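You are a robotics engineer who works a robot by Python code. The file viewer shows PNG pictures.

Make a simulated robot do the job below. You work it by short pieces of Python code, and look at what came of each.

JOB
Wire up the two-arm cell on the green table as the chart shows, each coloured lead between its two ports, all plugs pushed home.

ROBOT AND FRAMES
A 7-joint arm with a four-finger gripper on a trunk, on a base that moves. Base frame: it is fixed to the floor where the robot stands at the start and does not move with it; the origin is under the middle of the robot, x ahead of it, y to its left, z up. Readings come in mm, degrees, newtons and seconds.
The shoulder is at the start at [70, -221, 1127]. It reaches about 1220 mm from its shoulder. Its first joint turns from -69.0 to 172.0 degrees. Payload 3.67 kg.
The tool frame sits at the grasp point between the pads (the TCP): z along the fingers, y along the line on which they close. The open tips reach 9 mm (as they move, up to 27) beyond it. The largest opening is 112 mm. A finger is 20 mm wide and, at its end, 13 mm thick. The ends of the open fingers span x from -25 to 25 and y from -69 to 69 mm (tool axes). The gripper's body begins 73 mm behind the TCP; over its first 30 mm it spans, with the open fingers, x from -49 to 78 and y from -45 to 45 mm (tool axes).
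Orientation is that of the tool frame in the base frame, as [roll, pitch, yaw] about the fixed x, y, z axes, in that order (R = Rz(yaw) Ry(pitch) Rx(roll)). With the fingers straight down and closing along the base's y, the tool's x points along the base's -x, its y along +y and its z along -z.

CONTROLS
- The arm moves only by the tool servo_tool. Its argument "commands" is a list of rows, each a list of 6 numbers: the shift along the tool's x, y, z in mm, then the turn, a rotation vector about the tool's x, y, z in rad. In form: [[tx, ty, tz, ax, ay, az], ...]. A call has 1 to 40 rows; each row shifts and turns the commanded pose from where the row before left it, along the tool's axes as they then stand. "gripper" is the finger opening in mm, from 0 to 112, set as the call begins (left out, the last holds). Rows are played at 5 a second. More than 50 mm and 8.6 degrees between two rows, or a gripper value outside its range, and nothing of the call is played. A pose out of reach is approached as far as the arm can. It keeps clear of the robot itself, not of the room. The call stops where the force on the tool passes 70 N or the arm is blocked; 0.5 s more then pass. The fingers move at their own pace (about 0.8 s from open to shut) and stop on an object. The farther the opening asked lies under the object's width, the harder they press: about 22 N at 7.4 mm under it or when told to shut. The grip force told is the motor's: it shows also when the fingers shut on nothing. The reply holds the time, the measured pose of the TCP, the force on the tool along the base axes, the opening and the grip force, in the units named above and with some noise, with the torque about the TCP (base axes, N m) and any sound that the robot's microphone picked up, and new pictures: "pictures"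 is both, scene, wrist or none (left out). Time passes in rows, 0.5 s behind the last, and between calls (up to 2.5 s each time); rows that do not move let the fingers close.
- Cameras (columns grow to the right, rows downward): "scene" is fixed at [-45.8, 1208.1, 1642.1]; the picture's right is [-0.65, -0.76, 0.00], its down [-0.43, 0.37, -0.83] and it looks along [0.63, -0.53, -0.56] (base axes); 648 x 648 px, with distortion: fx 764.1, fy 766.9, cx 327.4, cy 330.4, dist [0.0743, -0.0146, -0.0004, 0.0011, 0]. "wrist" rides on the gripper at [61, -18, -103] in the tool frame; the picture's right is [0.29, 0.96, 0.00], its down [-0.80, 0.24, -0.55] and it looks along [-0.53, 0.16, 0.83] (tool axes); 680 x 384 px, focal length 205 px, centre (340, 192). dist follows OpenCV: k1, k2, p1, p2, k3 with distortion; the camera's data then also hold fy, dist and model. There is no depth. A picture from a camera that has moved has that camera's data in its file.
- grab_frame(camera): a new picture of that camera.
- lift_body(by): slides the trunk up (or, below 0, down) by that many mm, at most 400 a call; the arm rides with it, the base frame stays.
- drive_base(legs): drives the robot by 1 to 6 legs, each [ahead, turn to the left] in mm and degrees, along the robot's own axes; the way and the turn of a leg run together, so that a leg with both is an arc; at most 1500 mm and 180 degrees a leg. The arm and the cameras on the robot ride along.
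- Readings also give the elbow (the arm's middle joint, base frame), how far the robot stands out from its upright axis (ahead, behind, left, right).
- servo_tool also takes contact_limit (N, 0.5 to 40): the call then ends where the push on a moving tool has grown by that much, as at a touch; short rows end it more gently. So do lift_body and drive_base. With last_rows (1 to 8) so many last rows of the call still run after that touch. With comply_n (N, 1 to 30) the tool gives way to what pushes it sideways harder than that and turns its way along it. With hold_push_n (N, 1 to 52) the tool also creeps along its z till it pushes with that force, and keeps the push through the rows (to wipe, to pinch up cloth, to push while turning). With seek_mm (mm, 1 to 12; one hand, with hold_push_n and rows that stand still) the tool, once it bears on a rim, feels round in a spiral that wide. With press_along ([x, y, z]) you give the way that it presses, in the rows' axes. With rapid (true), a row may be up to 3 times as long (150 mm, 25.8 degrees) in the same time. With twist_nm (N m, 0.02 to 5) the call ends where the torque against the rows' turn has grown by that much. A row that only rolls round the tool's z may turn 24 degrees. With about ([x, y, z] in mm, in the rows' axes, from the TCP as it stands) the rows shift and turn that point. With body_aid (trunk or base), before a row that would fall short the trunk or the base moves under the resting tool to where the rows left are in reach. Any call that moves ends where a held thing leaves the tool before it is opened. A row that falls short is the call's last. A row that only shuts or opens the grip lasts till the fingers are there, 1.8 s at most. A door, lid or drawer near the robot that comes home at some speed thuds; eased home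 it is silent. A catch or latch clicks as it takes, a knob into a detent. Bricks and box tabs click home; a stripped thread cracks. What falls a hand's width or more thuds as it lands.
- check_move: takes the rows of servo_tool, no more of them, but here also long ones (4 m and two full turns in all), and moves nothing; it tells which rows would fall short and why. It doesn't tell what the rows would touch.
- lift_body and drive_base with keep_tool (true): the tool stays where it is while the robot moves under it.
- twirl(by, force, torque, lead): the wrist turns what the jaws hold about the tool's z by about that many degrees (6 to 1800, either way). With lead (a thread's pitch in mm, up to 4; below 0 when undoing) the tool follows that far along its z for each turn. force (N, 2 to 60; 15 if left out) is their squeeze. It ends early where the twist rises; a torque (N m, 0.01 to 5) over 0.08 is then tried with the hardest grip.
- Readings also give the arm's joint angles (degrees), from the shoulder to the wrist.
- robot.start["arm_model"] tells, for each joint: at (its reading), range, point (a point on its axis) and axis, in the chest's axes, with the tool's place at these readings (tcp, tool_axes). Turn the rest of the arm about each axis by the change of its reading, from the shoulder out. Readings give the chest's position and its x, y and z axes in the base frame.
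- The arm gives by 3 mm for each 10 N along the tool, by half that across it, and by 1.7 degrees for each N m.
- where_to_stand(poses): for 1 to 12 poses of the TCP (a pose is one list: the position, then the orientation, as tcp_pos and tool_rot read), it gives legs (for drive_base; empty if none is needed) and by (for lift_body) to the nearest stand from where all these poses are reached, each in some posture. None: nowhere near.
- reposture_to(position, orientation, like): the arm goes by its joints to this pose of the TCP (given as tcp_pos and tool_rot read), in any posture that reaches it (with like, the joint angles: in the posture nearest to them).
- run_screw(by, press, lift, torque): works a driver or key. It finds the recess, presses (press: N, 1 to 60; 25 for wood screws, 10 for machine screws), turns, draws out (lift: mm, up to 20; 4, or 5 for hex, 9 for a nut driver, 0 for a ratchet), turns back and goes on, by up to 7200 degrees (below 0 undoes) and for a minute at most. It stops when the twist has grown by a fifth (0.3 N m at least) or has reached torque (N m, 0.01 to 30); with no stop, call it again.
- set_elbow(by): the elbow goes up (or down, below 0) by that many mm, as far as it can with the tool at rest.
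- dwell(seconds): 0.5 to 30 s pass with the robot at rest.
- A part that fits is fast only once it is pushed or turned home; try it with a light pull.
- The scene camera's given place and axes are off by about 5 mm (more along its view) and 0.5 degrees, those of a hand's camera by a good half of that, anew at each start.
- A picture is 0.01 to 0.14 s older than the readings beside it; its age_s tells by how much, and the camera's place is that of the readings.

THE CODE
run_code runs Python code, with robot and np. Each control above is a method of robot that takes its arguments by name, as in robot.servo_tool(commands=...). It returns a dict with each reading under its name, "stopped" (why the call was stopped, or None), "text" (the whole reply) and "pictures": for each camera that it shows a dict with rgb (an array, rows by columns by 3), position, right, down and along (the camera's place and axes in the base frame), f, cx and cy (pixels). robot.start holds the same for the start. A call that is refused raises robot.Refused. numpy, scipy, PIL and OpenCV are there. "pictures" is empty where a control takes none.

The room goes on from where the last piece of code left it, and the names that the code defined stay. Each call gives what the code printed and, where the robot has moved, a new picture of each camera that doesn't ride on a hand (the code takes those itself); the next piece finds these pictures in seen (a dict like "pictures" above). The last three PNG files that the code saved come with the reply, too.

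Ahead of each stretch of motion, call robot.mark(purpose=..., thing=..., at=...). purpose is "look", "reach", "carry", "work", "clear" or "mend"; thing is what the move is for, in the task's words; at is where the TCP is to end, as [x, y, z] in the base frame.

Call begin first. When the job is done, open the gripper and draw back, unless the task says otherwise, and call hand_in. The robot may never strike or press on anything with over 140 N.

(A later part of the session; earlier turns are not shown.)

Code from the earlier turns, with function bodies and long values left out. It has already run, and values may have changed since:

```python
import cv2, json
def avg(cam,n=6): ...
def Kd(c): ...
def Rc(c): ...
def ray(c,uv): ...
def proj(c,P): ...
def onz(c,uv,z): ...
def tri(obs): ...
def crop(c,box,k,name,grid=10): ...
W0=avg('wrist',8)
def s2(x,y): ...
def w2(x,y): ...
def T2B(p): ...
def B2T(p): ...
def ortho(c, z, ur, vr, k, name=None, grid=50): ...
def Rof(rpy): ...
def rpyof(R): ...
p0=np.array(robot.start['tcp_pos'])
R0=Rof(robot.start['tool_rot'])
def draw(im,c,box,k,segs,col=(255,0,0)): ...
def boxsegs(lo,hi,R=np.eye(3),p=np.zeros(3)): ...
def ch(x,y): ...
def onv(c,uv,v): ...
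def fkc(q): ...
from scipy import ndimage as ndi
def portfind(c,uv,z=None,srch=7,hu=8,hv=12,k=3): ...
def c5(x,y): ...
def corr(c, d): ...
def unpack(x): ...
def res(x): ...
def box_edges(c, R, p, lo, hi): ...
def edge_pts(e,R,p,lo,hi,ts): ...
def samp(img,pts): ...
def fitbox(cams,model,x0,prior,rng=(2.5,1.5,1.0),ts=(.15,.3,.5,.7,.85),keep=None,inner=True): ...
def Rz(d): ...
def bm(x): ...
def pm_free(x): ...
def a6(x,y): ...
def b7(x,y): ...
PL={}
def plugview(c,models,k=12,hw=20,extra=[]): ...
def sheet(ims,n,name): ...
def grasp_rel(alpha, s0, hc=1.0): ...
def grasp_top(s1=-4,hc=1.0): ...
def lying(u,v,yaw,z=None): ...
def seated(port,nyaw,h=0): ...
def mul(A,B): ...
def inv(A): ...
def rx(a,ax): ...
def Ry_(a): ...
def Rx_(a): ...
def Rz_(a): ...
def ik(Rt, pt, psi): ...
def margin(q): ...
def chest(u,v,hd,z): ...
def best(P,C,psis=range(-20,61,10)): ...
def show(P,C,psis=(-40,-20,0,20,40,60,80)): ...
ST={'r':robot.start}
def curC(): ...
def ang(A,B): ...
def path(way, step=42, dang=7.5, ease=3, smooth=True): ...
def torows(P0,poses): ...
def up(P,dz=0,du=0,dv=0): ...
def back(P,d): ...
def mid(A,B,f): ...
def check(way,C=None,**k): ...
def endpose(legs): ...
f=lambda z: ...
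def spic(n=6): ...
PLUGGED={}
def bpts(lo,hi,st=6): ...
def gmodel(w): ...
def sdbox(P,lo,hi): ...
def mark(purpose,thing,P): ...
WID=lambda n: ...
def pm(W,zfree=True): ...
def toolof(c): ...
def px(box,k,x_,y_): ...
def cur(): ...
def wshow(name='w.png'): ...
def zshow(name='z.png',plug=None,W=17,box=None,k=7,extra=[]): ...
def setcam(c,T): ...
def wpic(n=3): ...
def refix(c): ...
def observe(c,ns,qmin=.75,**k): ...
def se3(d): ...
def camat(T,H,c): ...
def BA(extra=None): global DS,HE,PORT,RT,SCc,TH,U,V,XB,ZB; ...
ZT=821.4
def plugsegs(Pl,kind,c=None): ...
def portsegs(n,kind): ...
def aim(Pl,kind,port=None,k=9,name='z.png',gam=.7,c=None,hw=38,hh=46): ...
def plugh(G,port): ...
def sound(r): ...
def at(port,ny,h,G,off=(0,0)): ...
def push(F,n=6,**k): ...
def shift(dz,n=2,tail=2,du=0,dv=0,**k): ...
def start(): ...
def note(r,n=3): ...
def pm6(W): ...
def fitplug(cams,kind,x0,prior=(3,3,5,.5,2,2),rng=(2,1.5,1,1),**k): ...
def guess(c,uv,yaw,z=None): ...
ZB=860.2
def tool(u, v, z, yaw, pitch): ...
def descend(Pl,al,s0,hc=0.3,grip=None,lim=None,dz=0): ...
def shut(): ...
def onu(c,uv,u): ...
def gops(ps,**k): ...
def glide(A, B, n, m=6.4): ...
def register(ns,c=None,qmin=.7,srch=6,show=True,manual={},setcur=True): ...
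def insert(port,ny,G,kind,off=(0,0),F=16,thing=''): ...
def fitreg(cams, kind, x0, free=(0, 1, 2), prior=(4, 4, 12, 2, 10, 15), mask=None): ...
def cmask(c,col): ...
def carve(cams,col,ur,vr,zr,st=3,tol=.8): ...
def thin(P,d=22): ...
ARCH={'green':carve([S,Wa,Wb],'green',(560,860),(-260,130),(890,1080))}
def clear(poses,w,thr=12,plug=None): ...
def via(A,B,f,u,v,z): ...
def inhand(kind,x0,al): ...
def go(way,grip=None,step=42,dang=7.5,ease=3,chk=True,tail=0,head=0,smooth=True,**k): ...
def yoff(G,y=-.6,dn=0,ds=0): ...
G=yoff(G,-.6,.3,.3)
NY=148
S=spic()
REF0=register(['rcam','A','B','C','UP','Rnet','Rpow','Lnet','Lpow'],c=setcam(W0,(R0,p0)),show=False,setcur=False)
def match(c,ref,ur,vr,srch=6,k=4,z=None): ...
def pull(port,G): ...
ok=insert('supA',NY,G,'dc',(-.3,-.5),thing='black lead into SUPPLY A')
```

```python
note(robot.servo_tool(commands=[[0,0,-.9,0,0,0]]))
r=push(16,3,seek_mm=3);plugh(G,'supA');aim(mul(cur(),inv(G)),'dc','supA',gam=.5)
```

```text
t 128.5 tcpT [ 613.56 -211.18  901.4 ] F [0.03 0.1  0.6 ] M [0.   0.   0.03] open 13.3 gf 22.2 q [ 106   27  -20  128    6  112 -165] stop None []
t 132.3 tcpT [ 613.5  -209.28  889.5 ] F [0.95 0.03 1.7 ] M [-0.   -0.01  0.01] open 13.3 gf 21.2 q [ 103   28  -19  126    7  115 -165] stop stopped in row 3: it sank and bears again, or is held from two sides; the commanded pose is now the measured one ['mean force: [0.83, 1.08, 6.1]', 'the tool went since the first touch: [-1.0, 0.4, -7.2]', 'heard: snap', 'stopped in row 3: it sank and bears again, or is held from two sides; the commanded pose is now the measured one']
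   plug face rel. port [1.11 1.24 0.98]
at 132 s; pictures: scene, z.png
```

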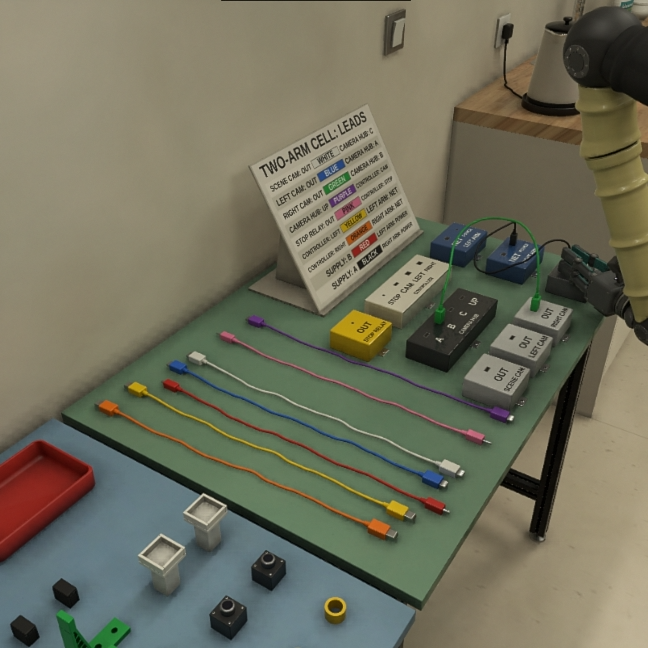

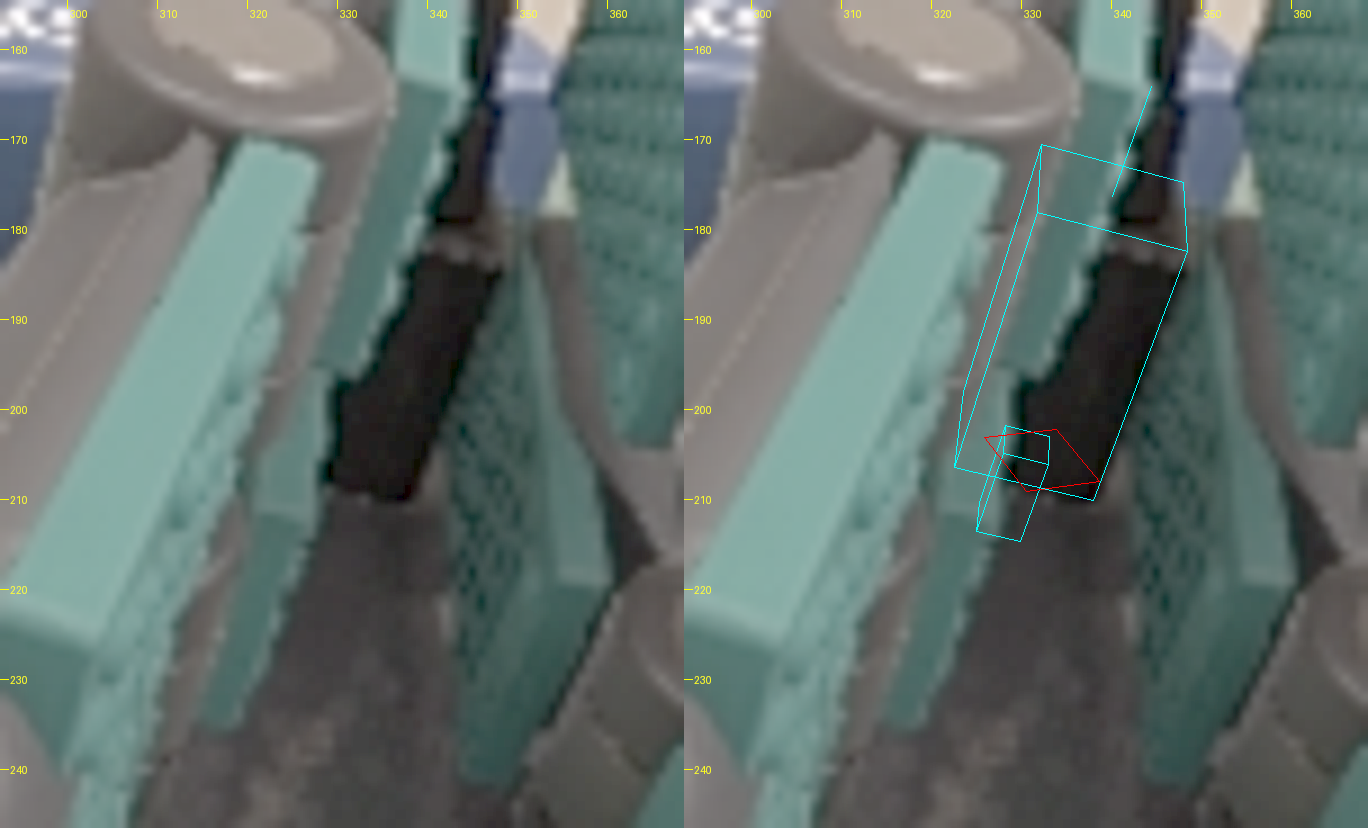

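```python
r=shift(1.5,1,2);d=plugh(G,'supA')
if d[2]<2.5:
    PLUGGED['supA']='black'
    A=cur();mark('clear','black lead',back(A,45))
    go([up(back(A,45),14)],grip=24,head=2,step=25,ease=2)
    S=spic();wshow()
    G=grasp_rel(72,-16.5,0.3);Pl=lying(*PL['red_n'][:3]);P=mul(Pl,G);pre=up(P,40,8)
    way=[tool(555,-165,1000,-45,30),tool(560,-50,1075,-80,68),tool(585,200,1070,-135,70),tool(600,410,985,-170,40),pre]
    print(clear(path([cur()]+way)+[P],22,15));print(robot.check_move(commands=torows(start(),path([start()]+way,46,8.2)))['text'],len(path([start()]+way,46,8.2)))
```

```text
t 133.0 tcpT [ 613.66 -209.43  889.6 ] F [-1.78  3.14 -1.6 ] M [0.15 0.15 0.01] open 13.3 gf 21.4 q [ 103   26  -20  126    8  114 -163] stop None ['mean force: [-2.91, 1.4, -1.18]']
   plug face rel. port [1.16 1.2  0.96]
t 134.9 tcpT [ 575.57 -186.32  902.7 ] F [-0.01 -0.73  0.5 ] M [ 0.    0.   -0.01] open 24.1 gf 0.1 q [  95   11  -26  131   25  115 -143] stop None []
   rows 5 err [ 0.31 -0.29  0.83] [-0.2   0.3  -0.24] chest [-51.5, 345.2, 1253.6]
{('finger', 'table'): 0.3, ('link', 'table'): 10.4, ('body', 'table'): 11.4}
would fall short: row 4, 5, 6, 7, 8, 9, 10, 11, 12 (row 4: joint 4 at its end (1 is at the shoulder); short by 9.0 mm and 3.0 degrees; another posture of the arm reaches the last pose; with body_aid the robot looks for a place from which the rows are in reach) 28
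at 135 s; pictures: scene, w.png
```

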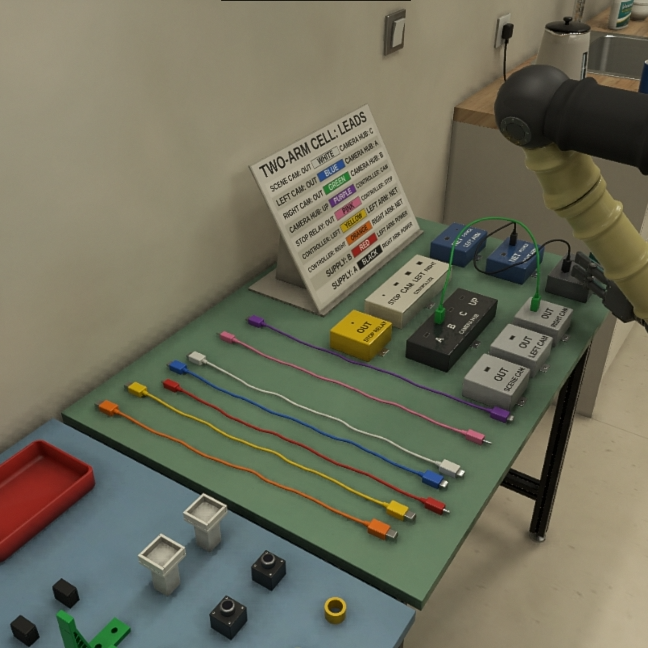

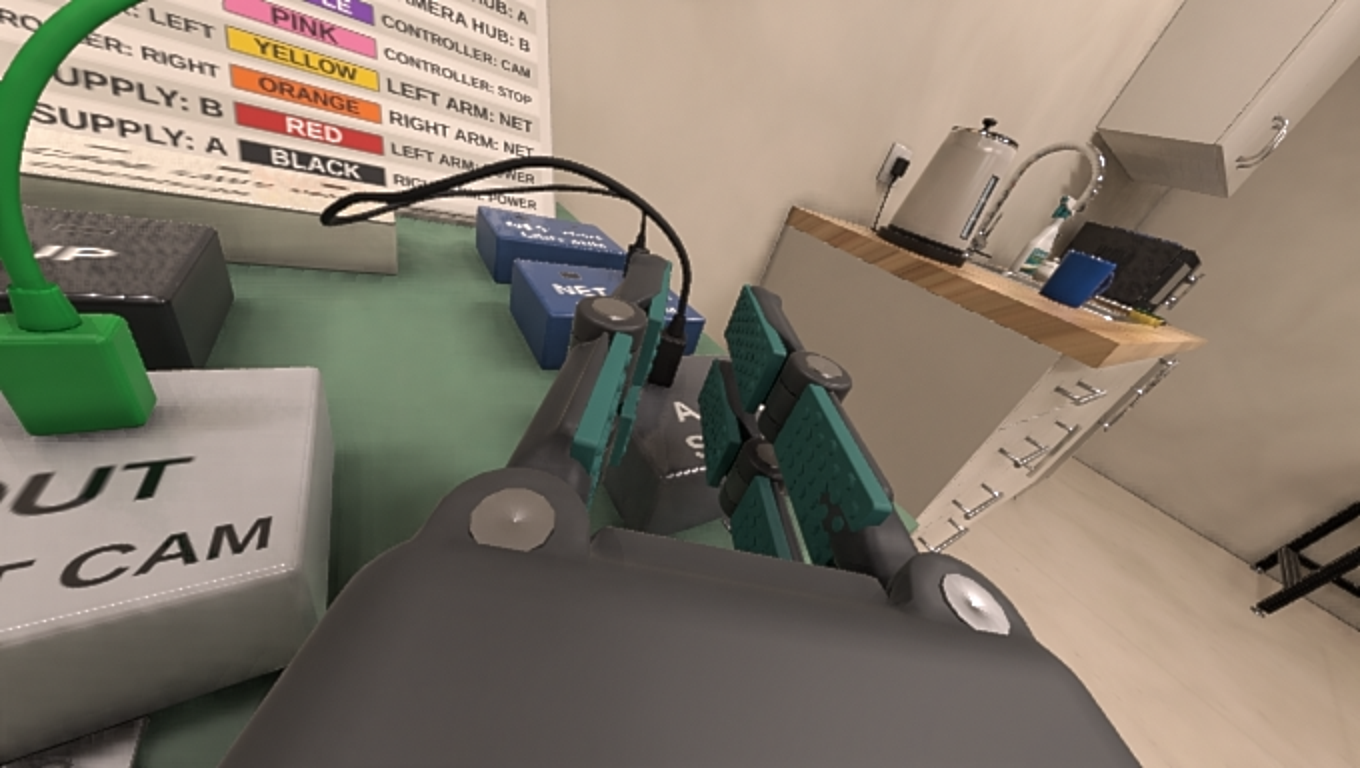

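```python
Wk=ST['W']
A_=carve([S,Wk],'black',(620,820),(-290,-60),(893,990),tol=.5)
print(thin(A_).round())
ARCH['black']=A_
way=[tool(590,-200,960,-38,18),tool(630,-190,1040,-55,48),tool(650,-40,1085,-90,72),tool(640,210,1070,-138,68),tool(610,410,985,-170,40),pre]
ps=path([start()]+way,46,8.2)
print(clear(ps+[P],22,15));t=robot.check_move(commands=torows(start(),ps))['text'];print(t,len(ps))
```

```text
[[ 620. -243.  894.]
 [ 628. -210.  899.]
 [ 623. -182.  908.]
 [ 624. -170.  895.]
 [ 627. -177.  941.]
 [ 620. -145.  904.]
 [ 620. -140.  914.]
 [ 623.  -78.  899.]
 [ 622.  -67.  896.]
 [ 636. -218.  919.]
 [ 640. -201.  933.]
 [ 649. -273.  894.]
 [ 652. -186.  939.]
 [ 655. -226.  921.]
 [ 662. -207.  927.]
 [ 663. -166.  938.]
 [ 661. -117.  919.]
 [ 661. -101.  914.]
 [ 660. -284.  893.]
 [ 667. -178.  933.]
 [ 674. -103.  907.]
 [ 672. -247.  907.]
 [ 672. -149.  928.]
 [ 679. -218.  910.]
 [ 672. -152.  893.]
 [ 680. -128.  918.]
 [ 682. -258.  896.]
 [ 692. -109.  907.]
 [ 689. -222.  896.]
 [ 700. -101.  900.]
 [ 710.  -97.  907.]
 [ 715. -108.  899.]
 [ 723. -100.  895.]
 [ 728. -164.  923.]
 [ 735. -183.  924.]
 [ 737. -110.  896.]
 [ 734. -137.  907.]
 [ 740.  -91.  904.]
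 [ 742. -205.  925.]
 [ 755. -231.  925.]
 [ 753. -115.  894.]
 [ 761. -269.  897.]
 [ 766.  -88.  900.]
 [ 764. -251.  918.]
 [ 767. -204.  927.]
 [ 771. -279.  906.]
 [ 774. -226.  917.]
 [ 778. -183.  920.]
 [ 783. -210.  911.]
 [ 787. -150.  900.]
 [ 789.  -87.  894.]
 [ 789. -132.  893.]
 [ 786. -284.  894.]
 [ 792. -185.  905.]
 [ 791. -168.  906.]
 [ 797. -161.  896.]
 [ 797. -142.  894.]
 [ 797.  -80.  893.]
 [ 803. -180.  896.]]
{('finger', 'table'): 0.3, ('link', 'table'): 10.4, ('body', 'table'): 11.4, ('finger', 'arch black'): 5.2}
every row is in reach 28
at 135 s; pictures: scene
```

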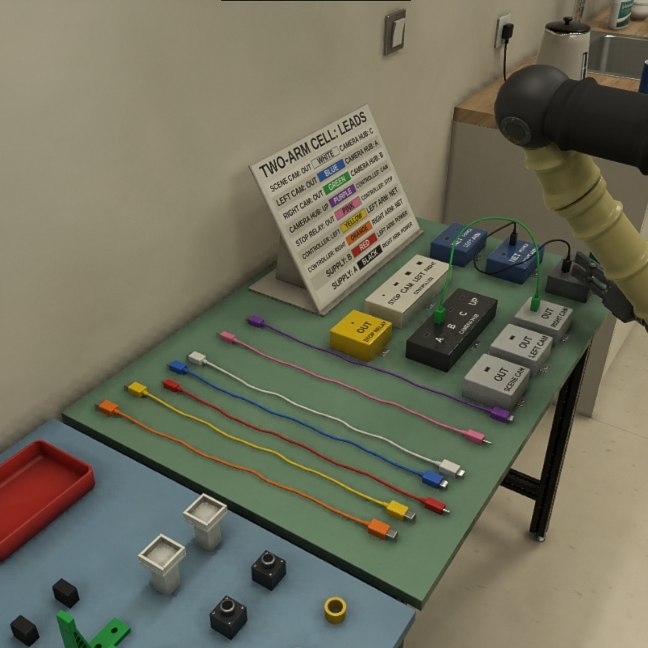

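```python
way[0]=tool(578,-196,965,-38,18)
mark('reach','red lead',P)
go(way,grip=21,step=46,dang=8.2,tail=1)
Pl,xx=fitreg([ST['W']],'dc',np.r_[PL['red_n'][:3]+[1.5,1,0]]);aim(Pl,'dc',k=7);wshow()
```

```text
t 142.3 tcpT [611.49 459.2  894.5 ] F [-0.67  0.2   0.  ] M [-0.02  0.02  0.  ] open 21.1 gf 0.2 q [107  -9  19  80  11 -94  22] stop None []
   rows 29 err [ 1.11 -1.2   0.77] [ 0.06 -0.3  -0.12] chest [-52.6, 345.3, 1246.2]
   fit [569.67 459.22 180.27 821.4    0.     0.  ] 0.37
at 142 s; pictures: scene, z.png, w.png
```

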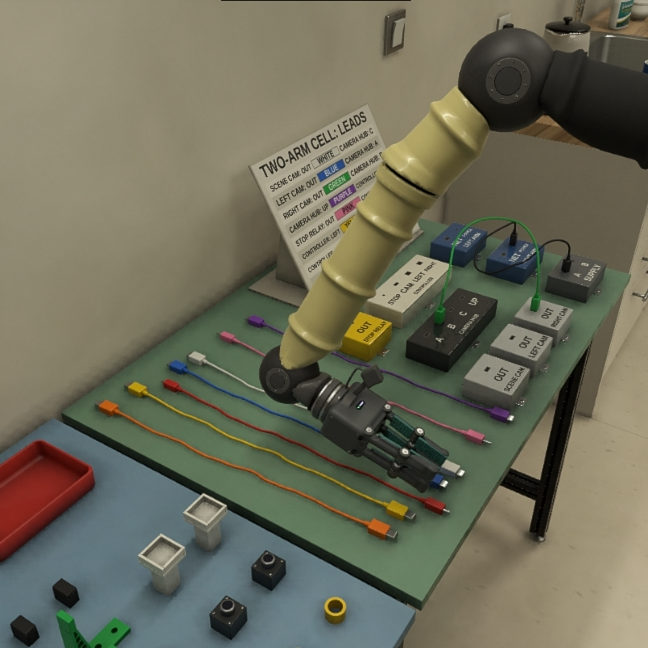

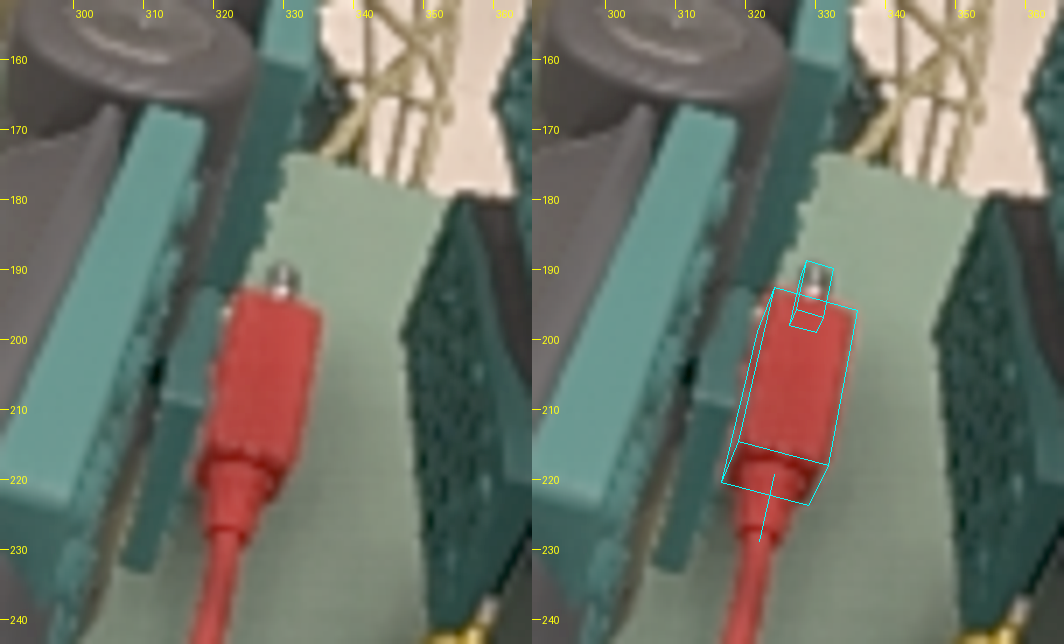

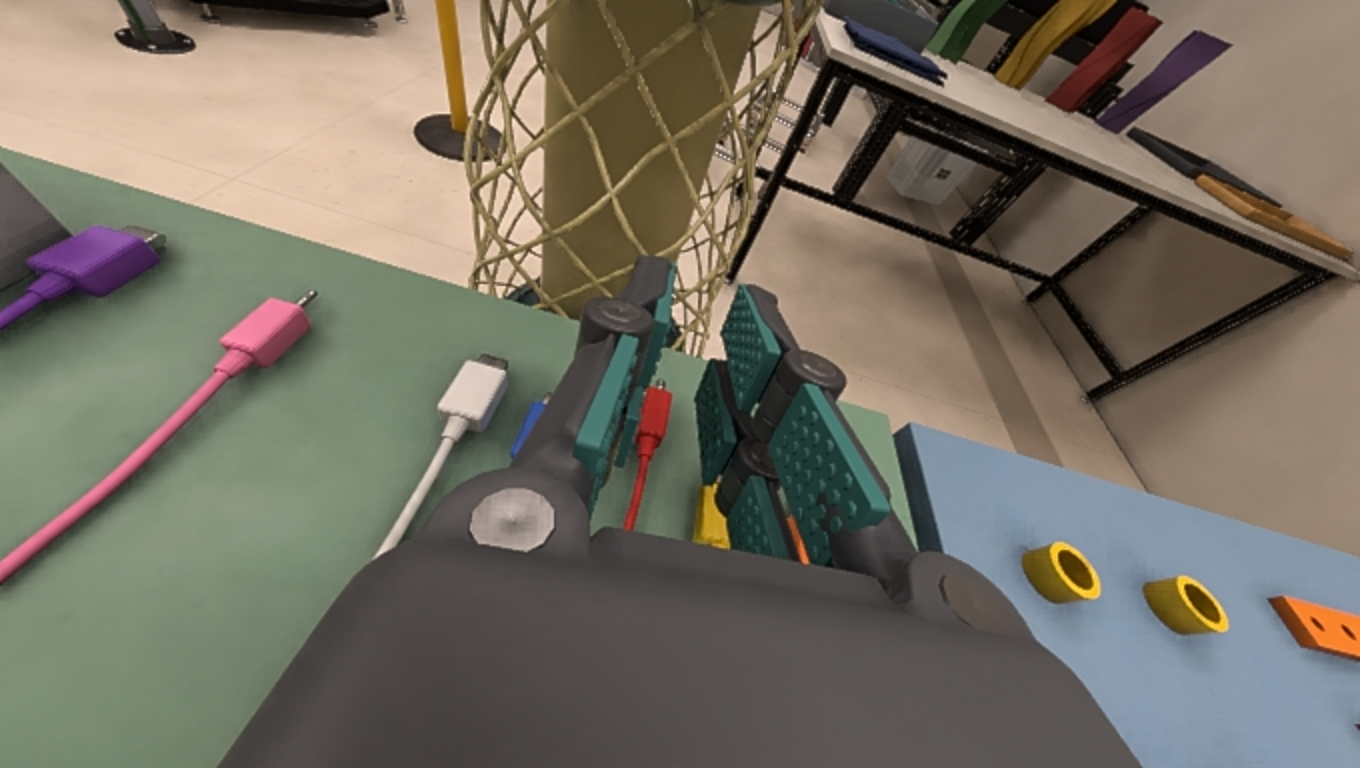

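```python
descend(Pl,72,-16.5,0)
G,c_=inhand('dc',xx,72)
if abs(c_[1])<3 and abs(c_[0]+16.5)<1.6 and c_[2]<-3.8:
    shut();G=yoff(G);aim(mul(cur(),inv(G)),'dc',k=7)
    if ST['r']['opening']>11:
        mark('carry','red lead to LEFT ARM POWER',at('Lpow',275,1,G))
        go([up(cur(),50,0),tool(590,459,1050,185,24),tool(575,455,1190,197,38)],step=30,dang=6,ease=4)
        S=spic();crop(S,(170,330,330,450),8,'s.png')
```

```text
t 144.0 tcpT [605.42 459.86 854.  ] F [ 0.2  -0.37  0.1 ] M [0.02 0.   0.01] open 21.1 gf 0.0 q [103  -9  19  79  12 -91  22] stop None ['mean force: [0.05, 0.31, 0.41]']
   rows 8 err [1.59 0.47 0.57] [-0.04 -0.2  -0.09] chest [-52.7, 345.7, 1246.2]
   fit [569.17 460.36 178.58 821.4    0.     0.  ] 0.38
   corner in plug frame [-18.71   0.07  -4.99] yaw off 1.7
at 144 s; pictures: scene, z0.png
```

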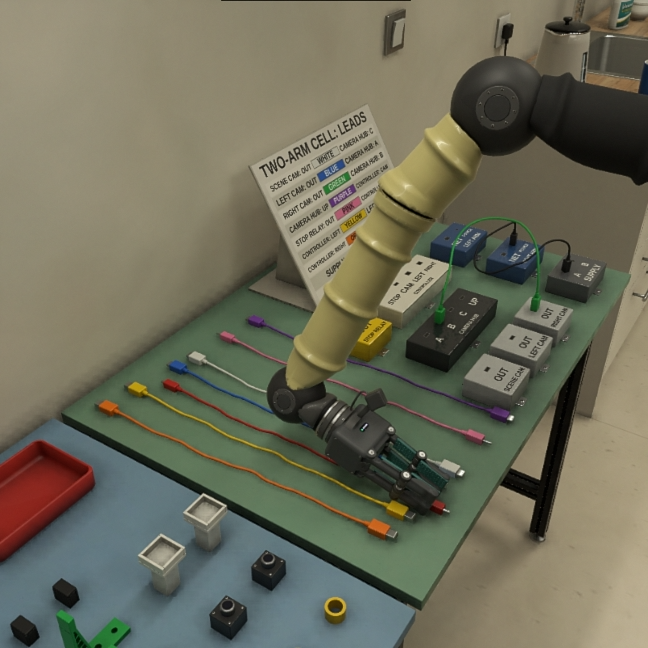

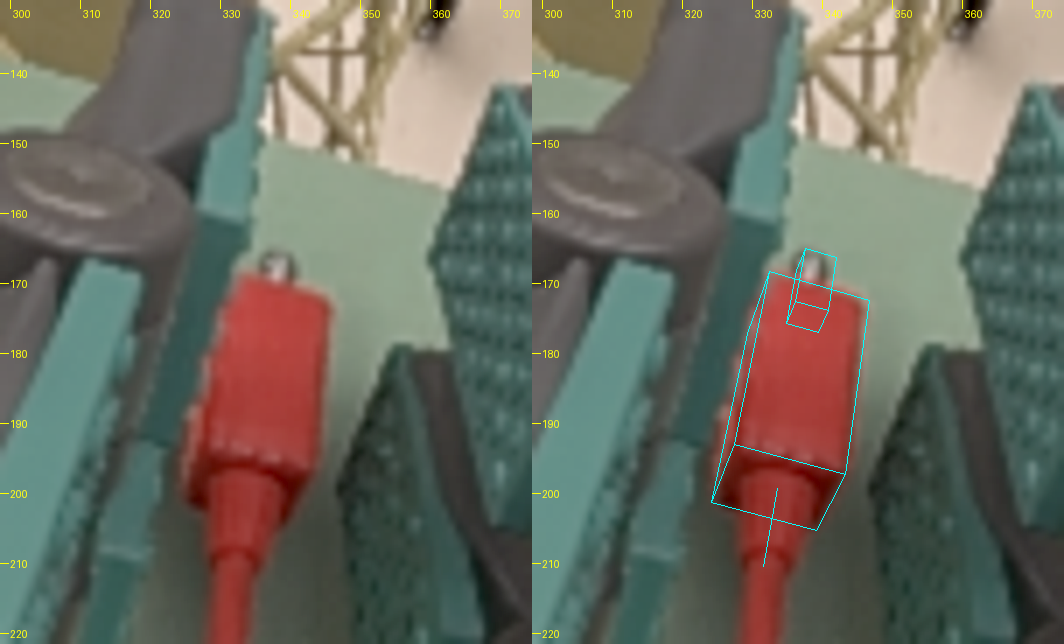

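```python
ST['cmd']=None
go([up(cur(),0,-3)],ease=0,tail=1)
G,c_=inhand('dc',xx,72)
if abs(c_[1])<3 and abs(c_[0]+15.7)<2 and c_[2]<-3.8:
    shut();G=yoff(G);aim(mul(cur(),inv(G)),'dc',k=7)
    if ST['r']['opening']>11:
        mark('carry','red lead to LEFT ARM POWER',at('Lpow',275,1,G))
        go([up(cur(),50,0),tool(590,459,1050,185,24),tool(575,455,1190,197,38)],step=30,dang=6,ease=4)
        S=spic();crop(S,(170,330,330,450),8,'s.png')
```

```text
t 144.6 tcpT [601.75 460.12 854.1 ] F [-0.06 -0.19  0.  ] M [ 0.01 -0.01 -0.01] open 21.1 gf 0.0 q [103  -9  19  80  12 -91  22] stop None []
   rows 2 err [-0.68  0.26  0.1 ] [0. 0. 0.] chest [-52.8, 345.7, 1246.2]
   fit [568.42 460.17 178.46 821.4    0.     0.  ] 0.51
   corner in plug frame [-15.76  -0.35  -4.89] yaw off 1.8
t 145.4 tcpT [602.03 460.03 853.9 ] F [-0.81  0.45 -0.2 ] M [-0.   -0.01  0.01] open 13.4 gf 22.0 q [103  -9  19  79  12 -91  22] stop None ['mean force: [-0.06, 0.18, -0.21]']
t 148.9 tcpT [ 576.41  455.96 1189.4 ] F [-0.32 -0.01 -0.1 ] M [-0.03  0.02  0.04] open 13.4 gf 21.1 q [141  -7  29  97   5 -95  20] stop None []
   rows 15 err [ 1.41  0.96 -0.6 ] [0.02 0.6  0.22] chest [-52.5, 345.8, 1246.2]
at 149 s; pictures: scene, z0.png, z.png, s.png
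```

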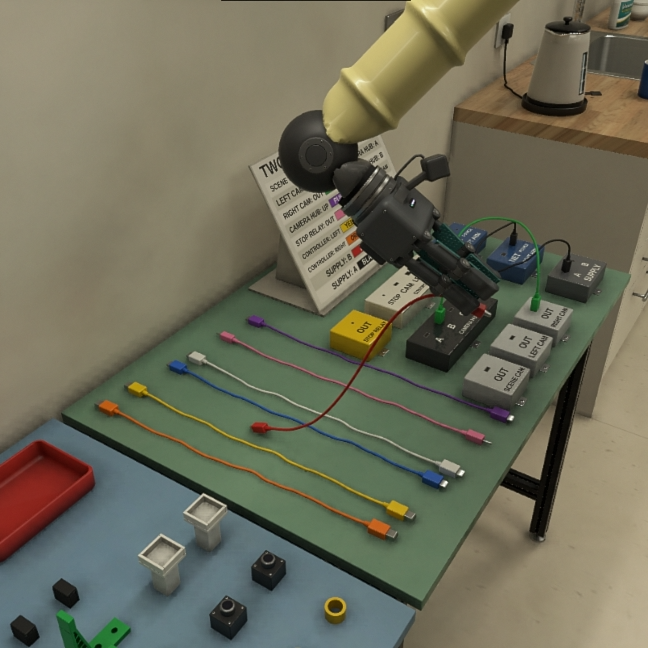

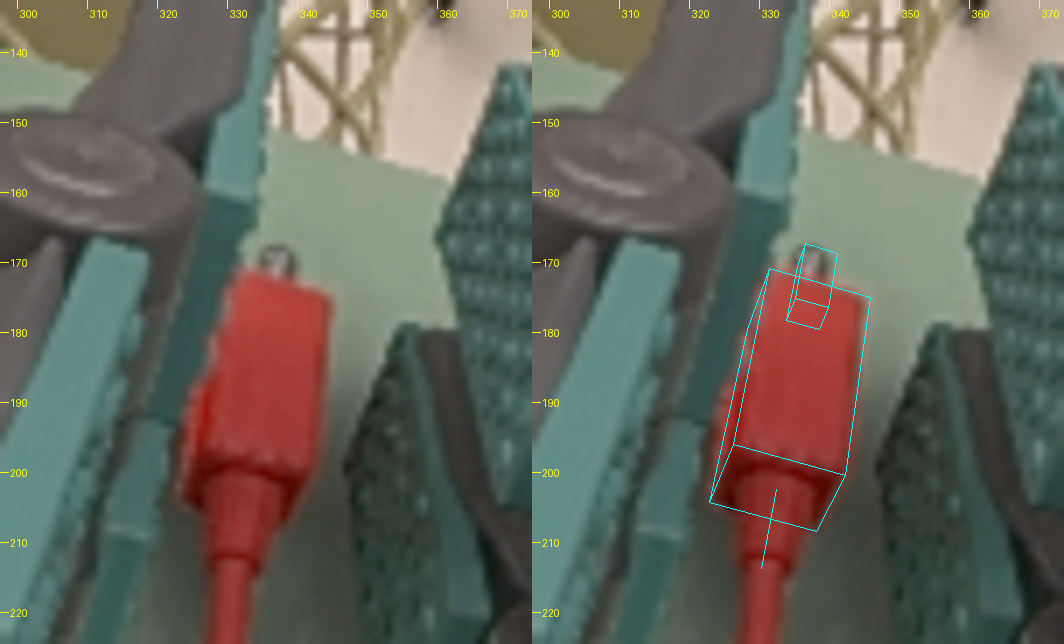

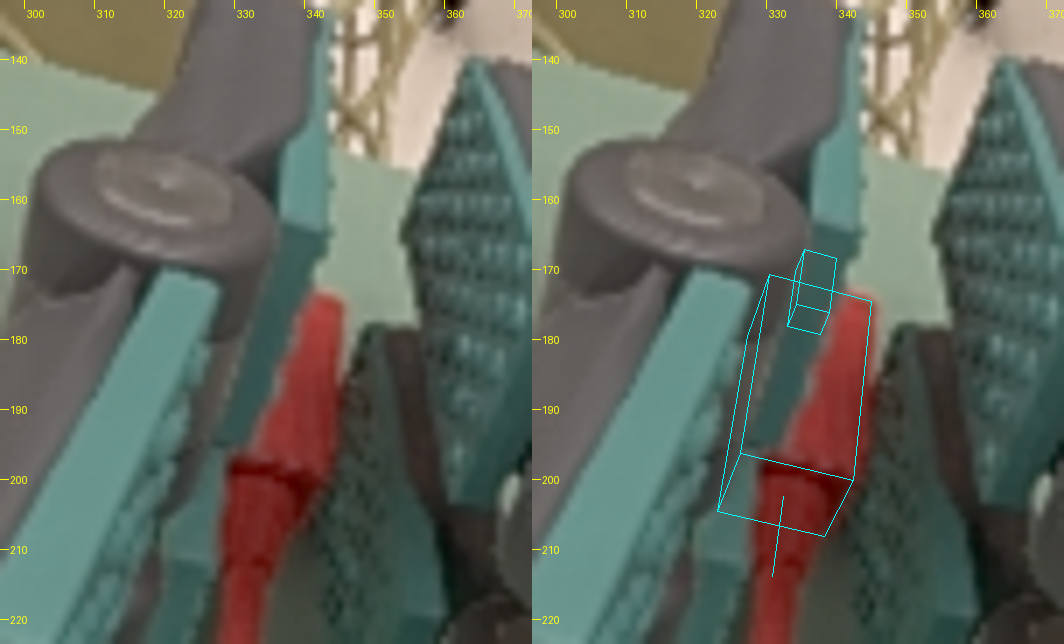

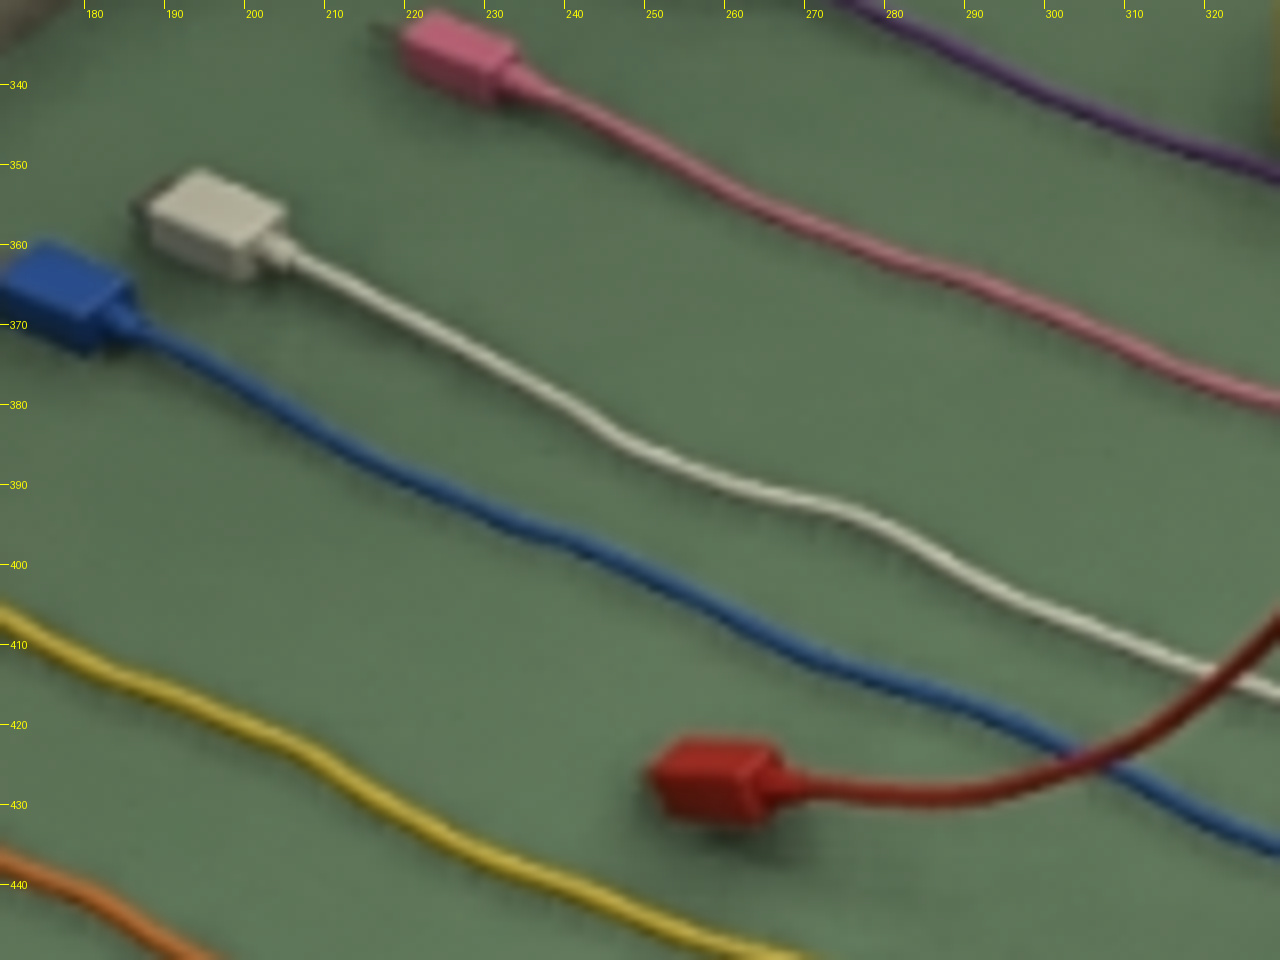

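```python
tip=B2T(onz(S,(249,427),ZT+2));print(tip)
B=tool(tip[0]-14,tip[1]-76,1274,265,62)
ps=path([start(),tool(730,428,1258,232,50),B],30,6,4)
ps+=glide(B,up(B,40),11,3)
gops(ps)
S=spic(1);crop(S,(190,340,350,460),8,'s.png');print(B2T(cur()[1]))
```

```text
[900.6  469.32 823.4 ]
t 154.6 tcpT [ 885.55  392.86 1314.5 ] F [0.25 0.13 1.2 ] M [-0.03  0.01  0.02] open 13.4 gf 22.6 q [135  -2  36  66 -44 -96 -44] stop None []
   rows 27 err [-1.05 -0.46  0.5 ]
[ 885.55  392.86 1314.5 ]
at 155 s; pictures: scene, s.png
```

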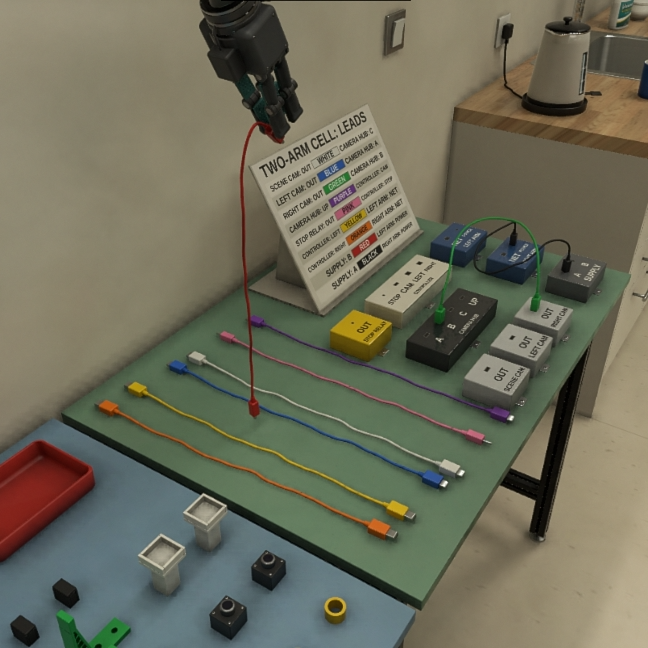

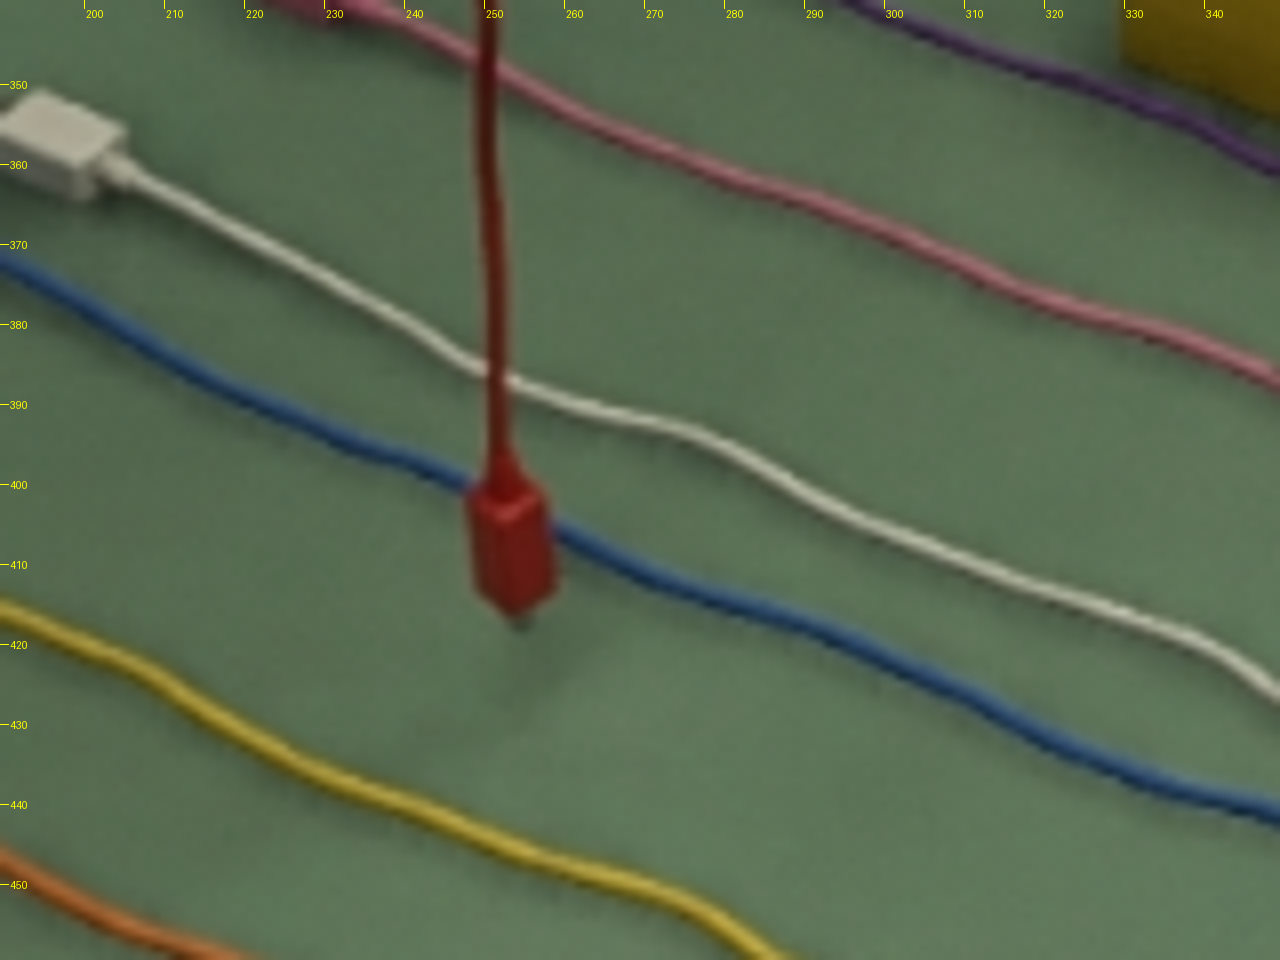

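```python
print([onv(S,(254.5,418),v).round() for v in(460,470,480)])
def ferry(u,v,zc=1354,zl=1330,n=24,m=9):
    A=start();a=B2T(A[1]);B=(A[0],T2B([u,v,zc]));g=glide(A,B,n)
    g=[(R,np.r_[p[:2],a[2]+(zc-a[2])*np.sin(min(1,(i+1)/9)*np.pi/2)**2]) for i,(R,p) in enumerate(g)]
    return gops(g+glide(B,up(B,zl-zc),m,2))
ferry(874,-14)
S=spic(3);crop(S,(340,200,480,340),6,'a.png',20)
```

```text
[array([896., 460., 837.]), array([888., 470., 849.]), array([879., 480., 860.])]
t 162.0 tcpT [ 874.1  -13.1 1331.6] F [ 0.12  0.07 -0.6 ] M [-0.03 -0.    0.  ] open 13.4 gf 21.7 q [148  27  22  84 -60 -88 -59] stop None []
   rows 33 err [0.1 0.9 1.6]
at 162 s; pictures: scene, a.png
```

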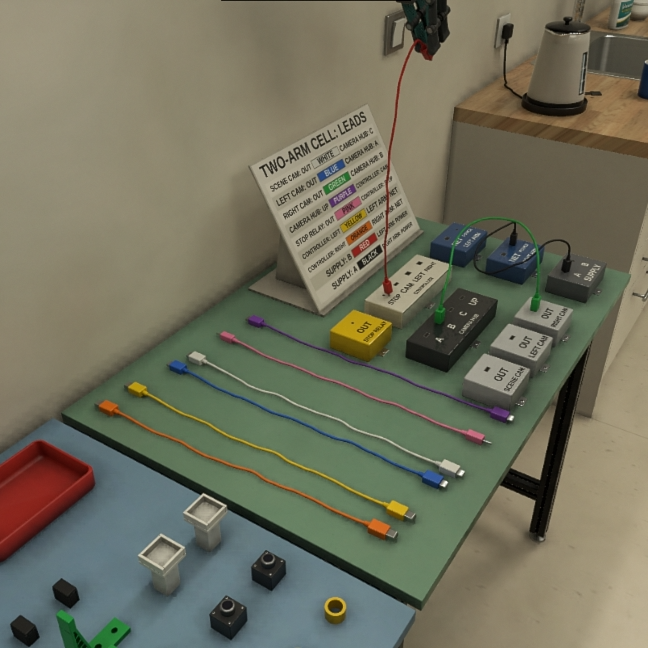

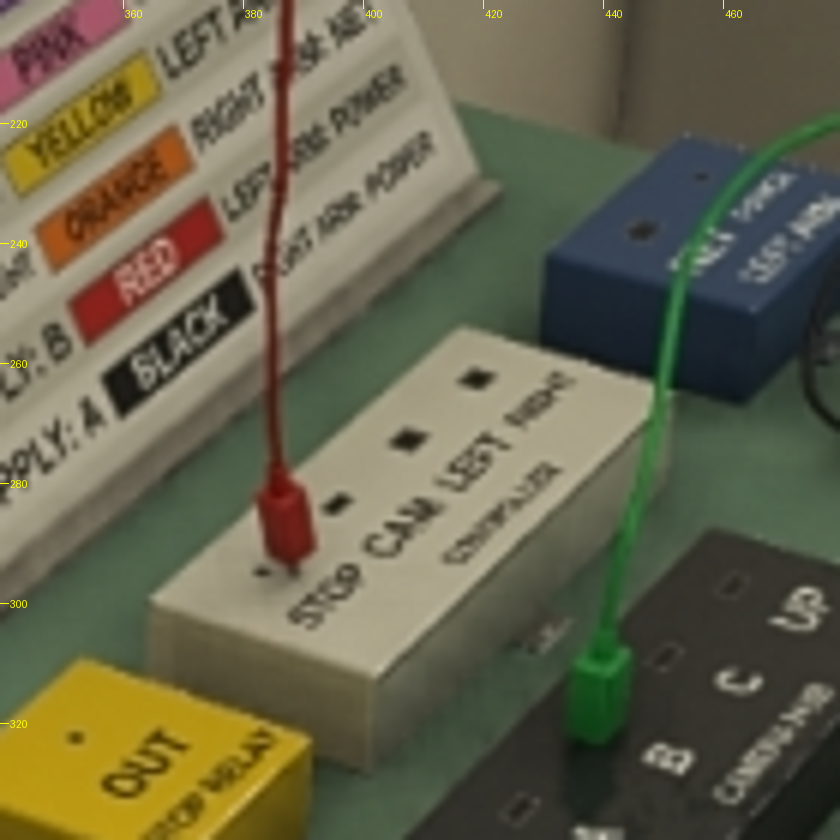

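```python
NY=262
P=at('Lpow',NY,16,G)
way=[tool(876,-80,1295,265,64),tool(880,-195,1210,264,72),tool(886,-285,1070,262,90),up(P,45),P]
print(clear(path([cur()]+way)+[at('Lpow',NY,0,G)],24,15,G))
go(way,step=26,dang=6,ease=4,tail=3)
wshow();aim(mul(cur(),inv(G)),'dc','Lpow');plugh(G,'Lpow');S=spic();aim(mul(cur(),inv(G)),'dc','Lpow',c=S,name='s.png',k=14,hw=22,hh=22)
```

```text
{('finger', 'Larm'): 3.4}
t 168.5 tcpT [ 885.76 -297.83  910.3 ] F [ 0.23  0.77 -0.4 ] M [0.02 0.01 0.03] open 13.4 gf 21.8 q [113  60  31  61 -39 -64 -98] stop None ['mean force: [0.06, -0.11, -0.07]']
   rows 28 err [-1.7   0.47  0.67] [ 0.02 -0.   -0.23] chest [-51.7, 342.8, 1246.6]
   plug face rel. port [-1.74  0.47 16.67]
at 169 s; pictures: scene, w.png, z.png, s.png
```

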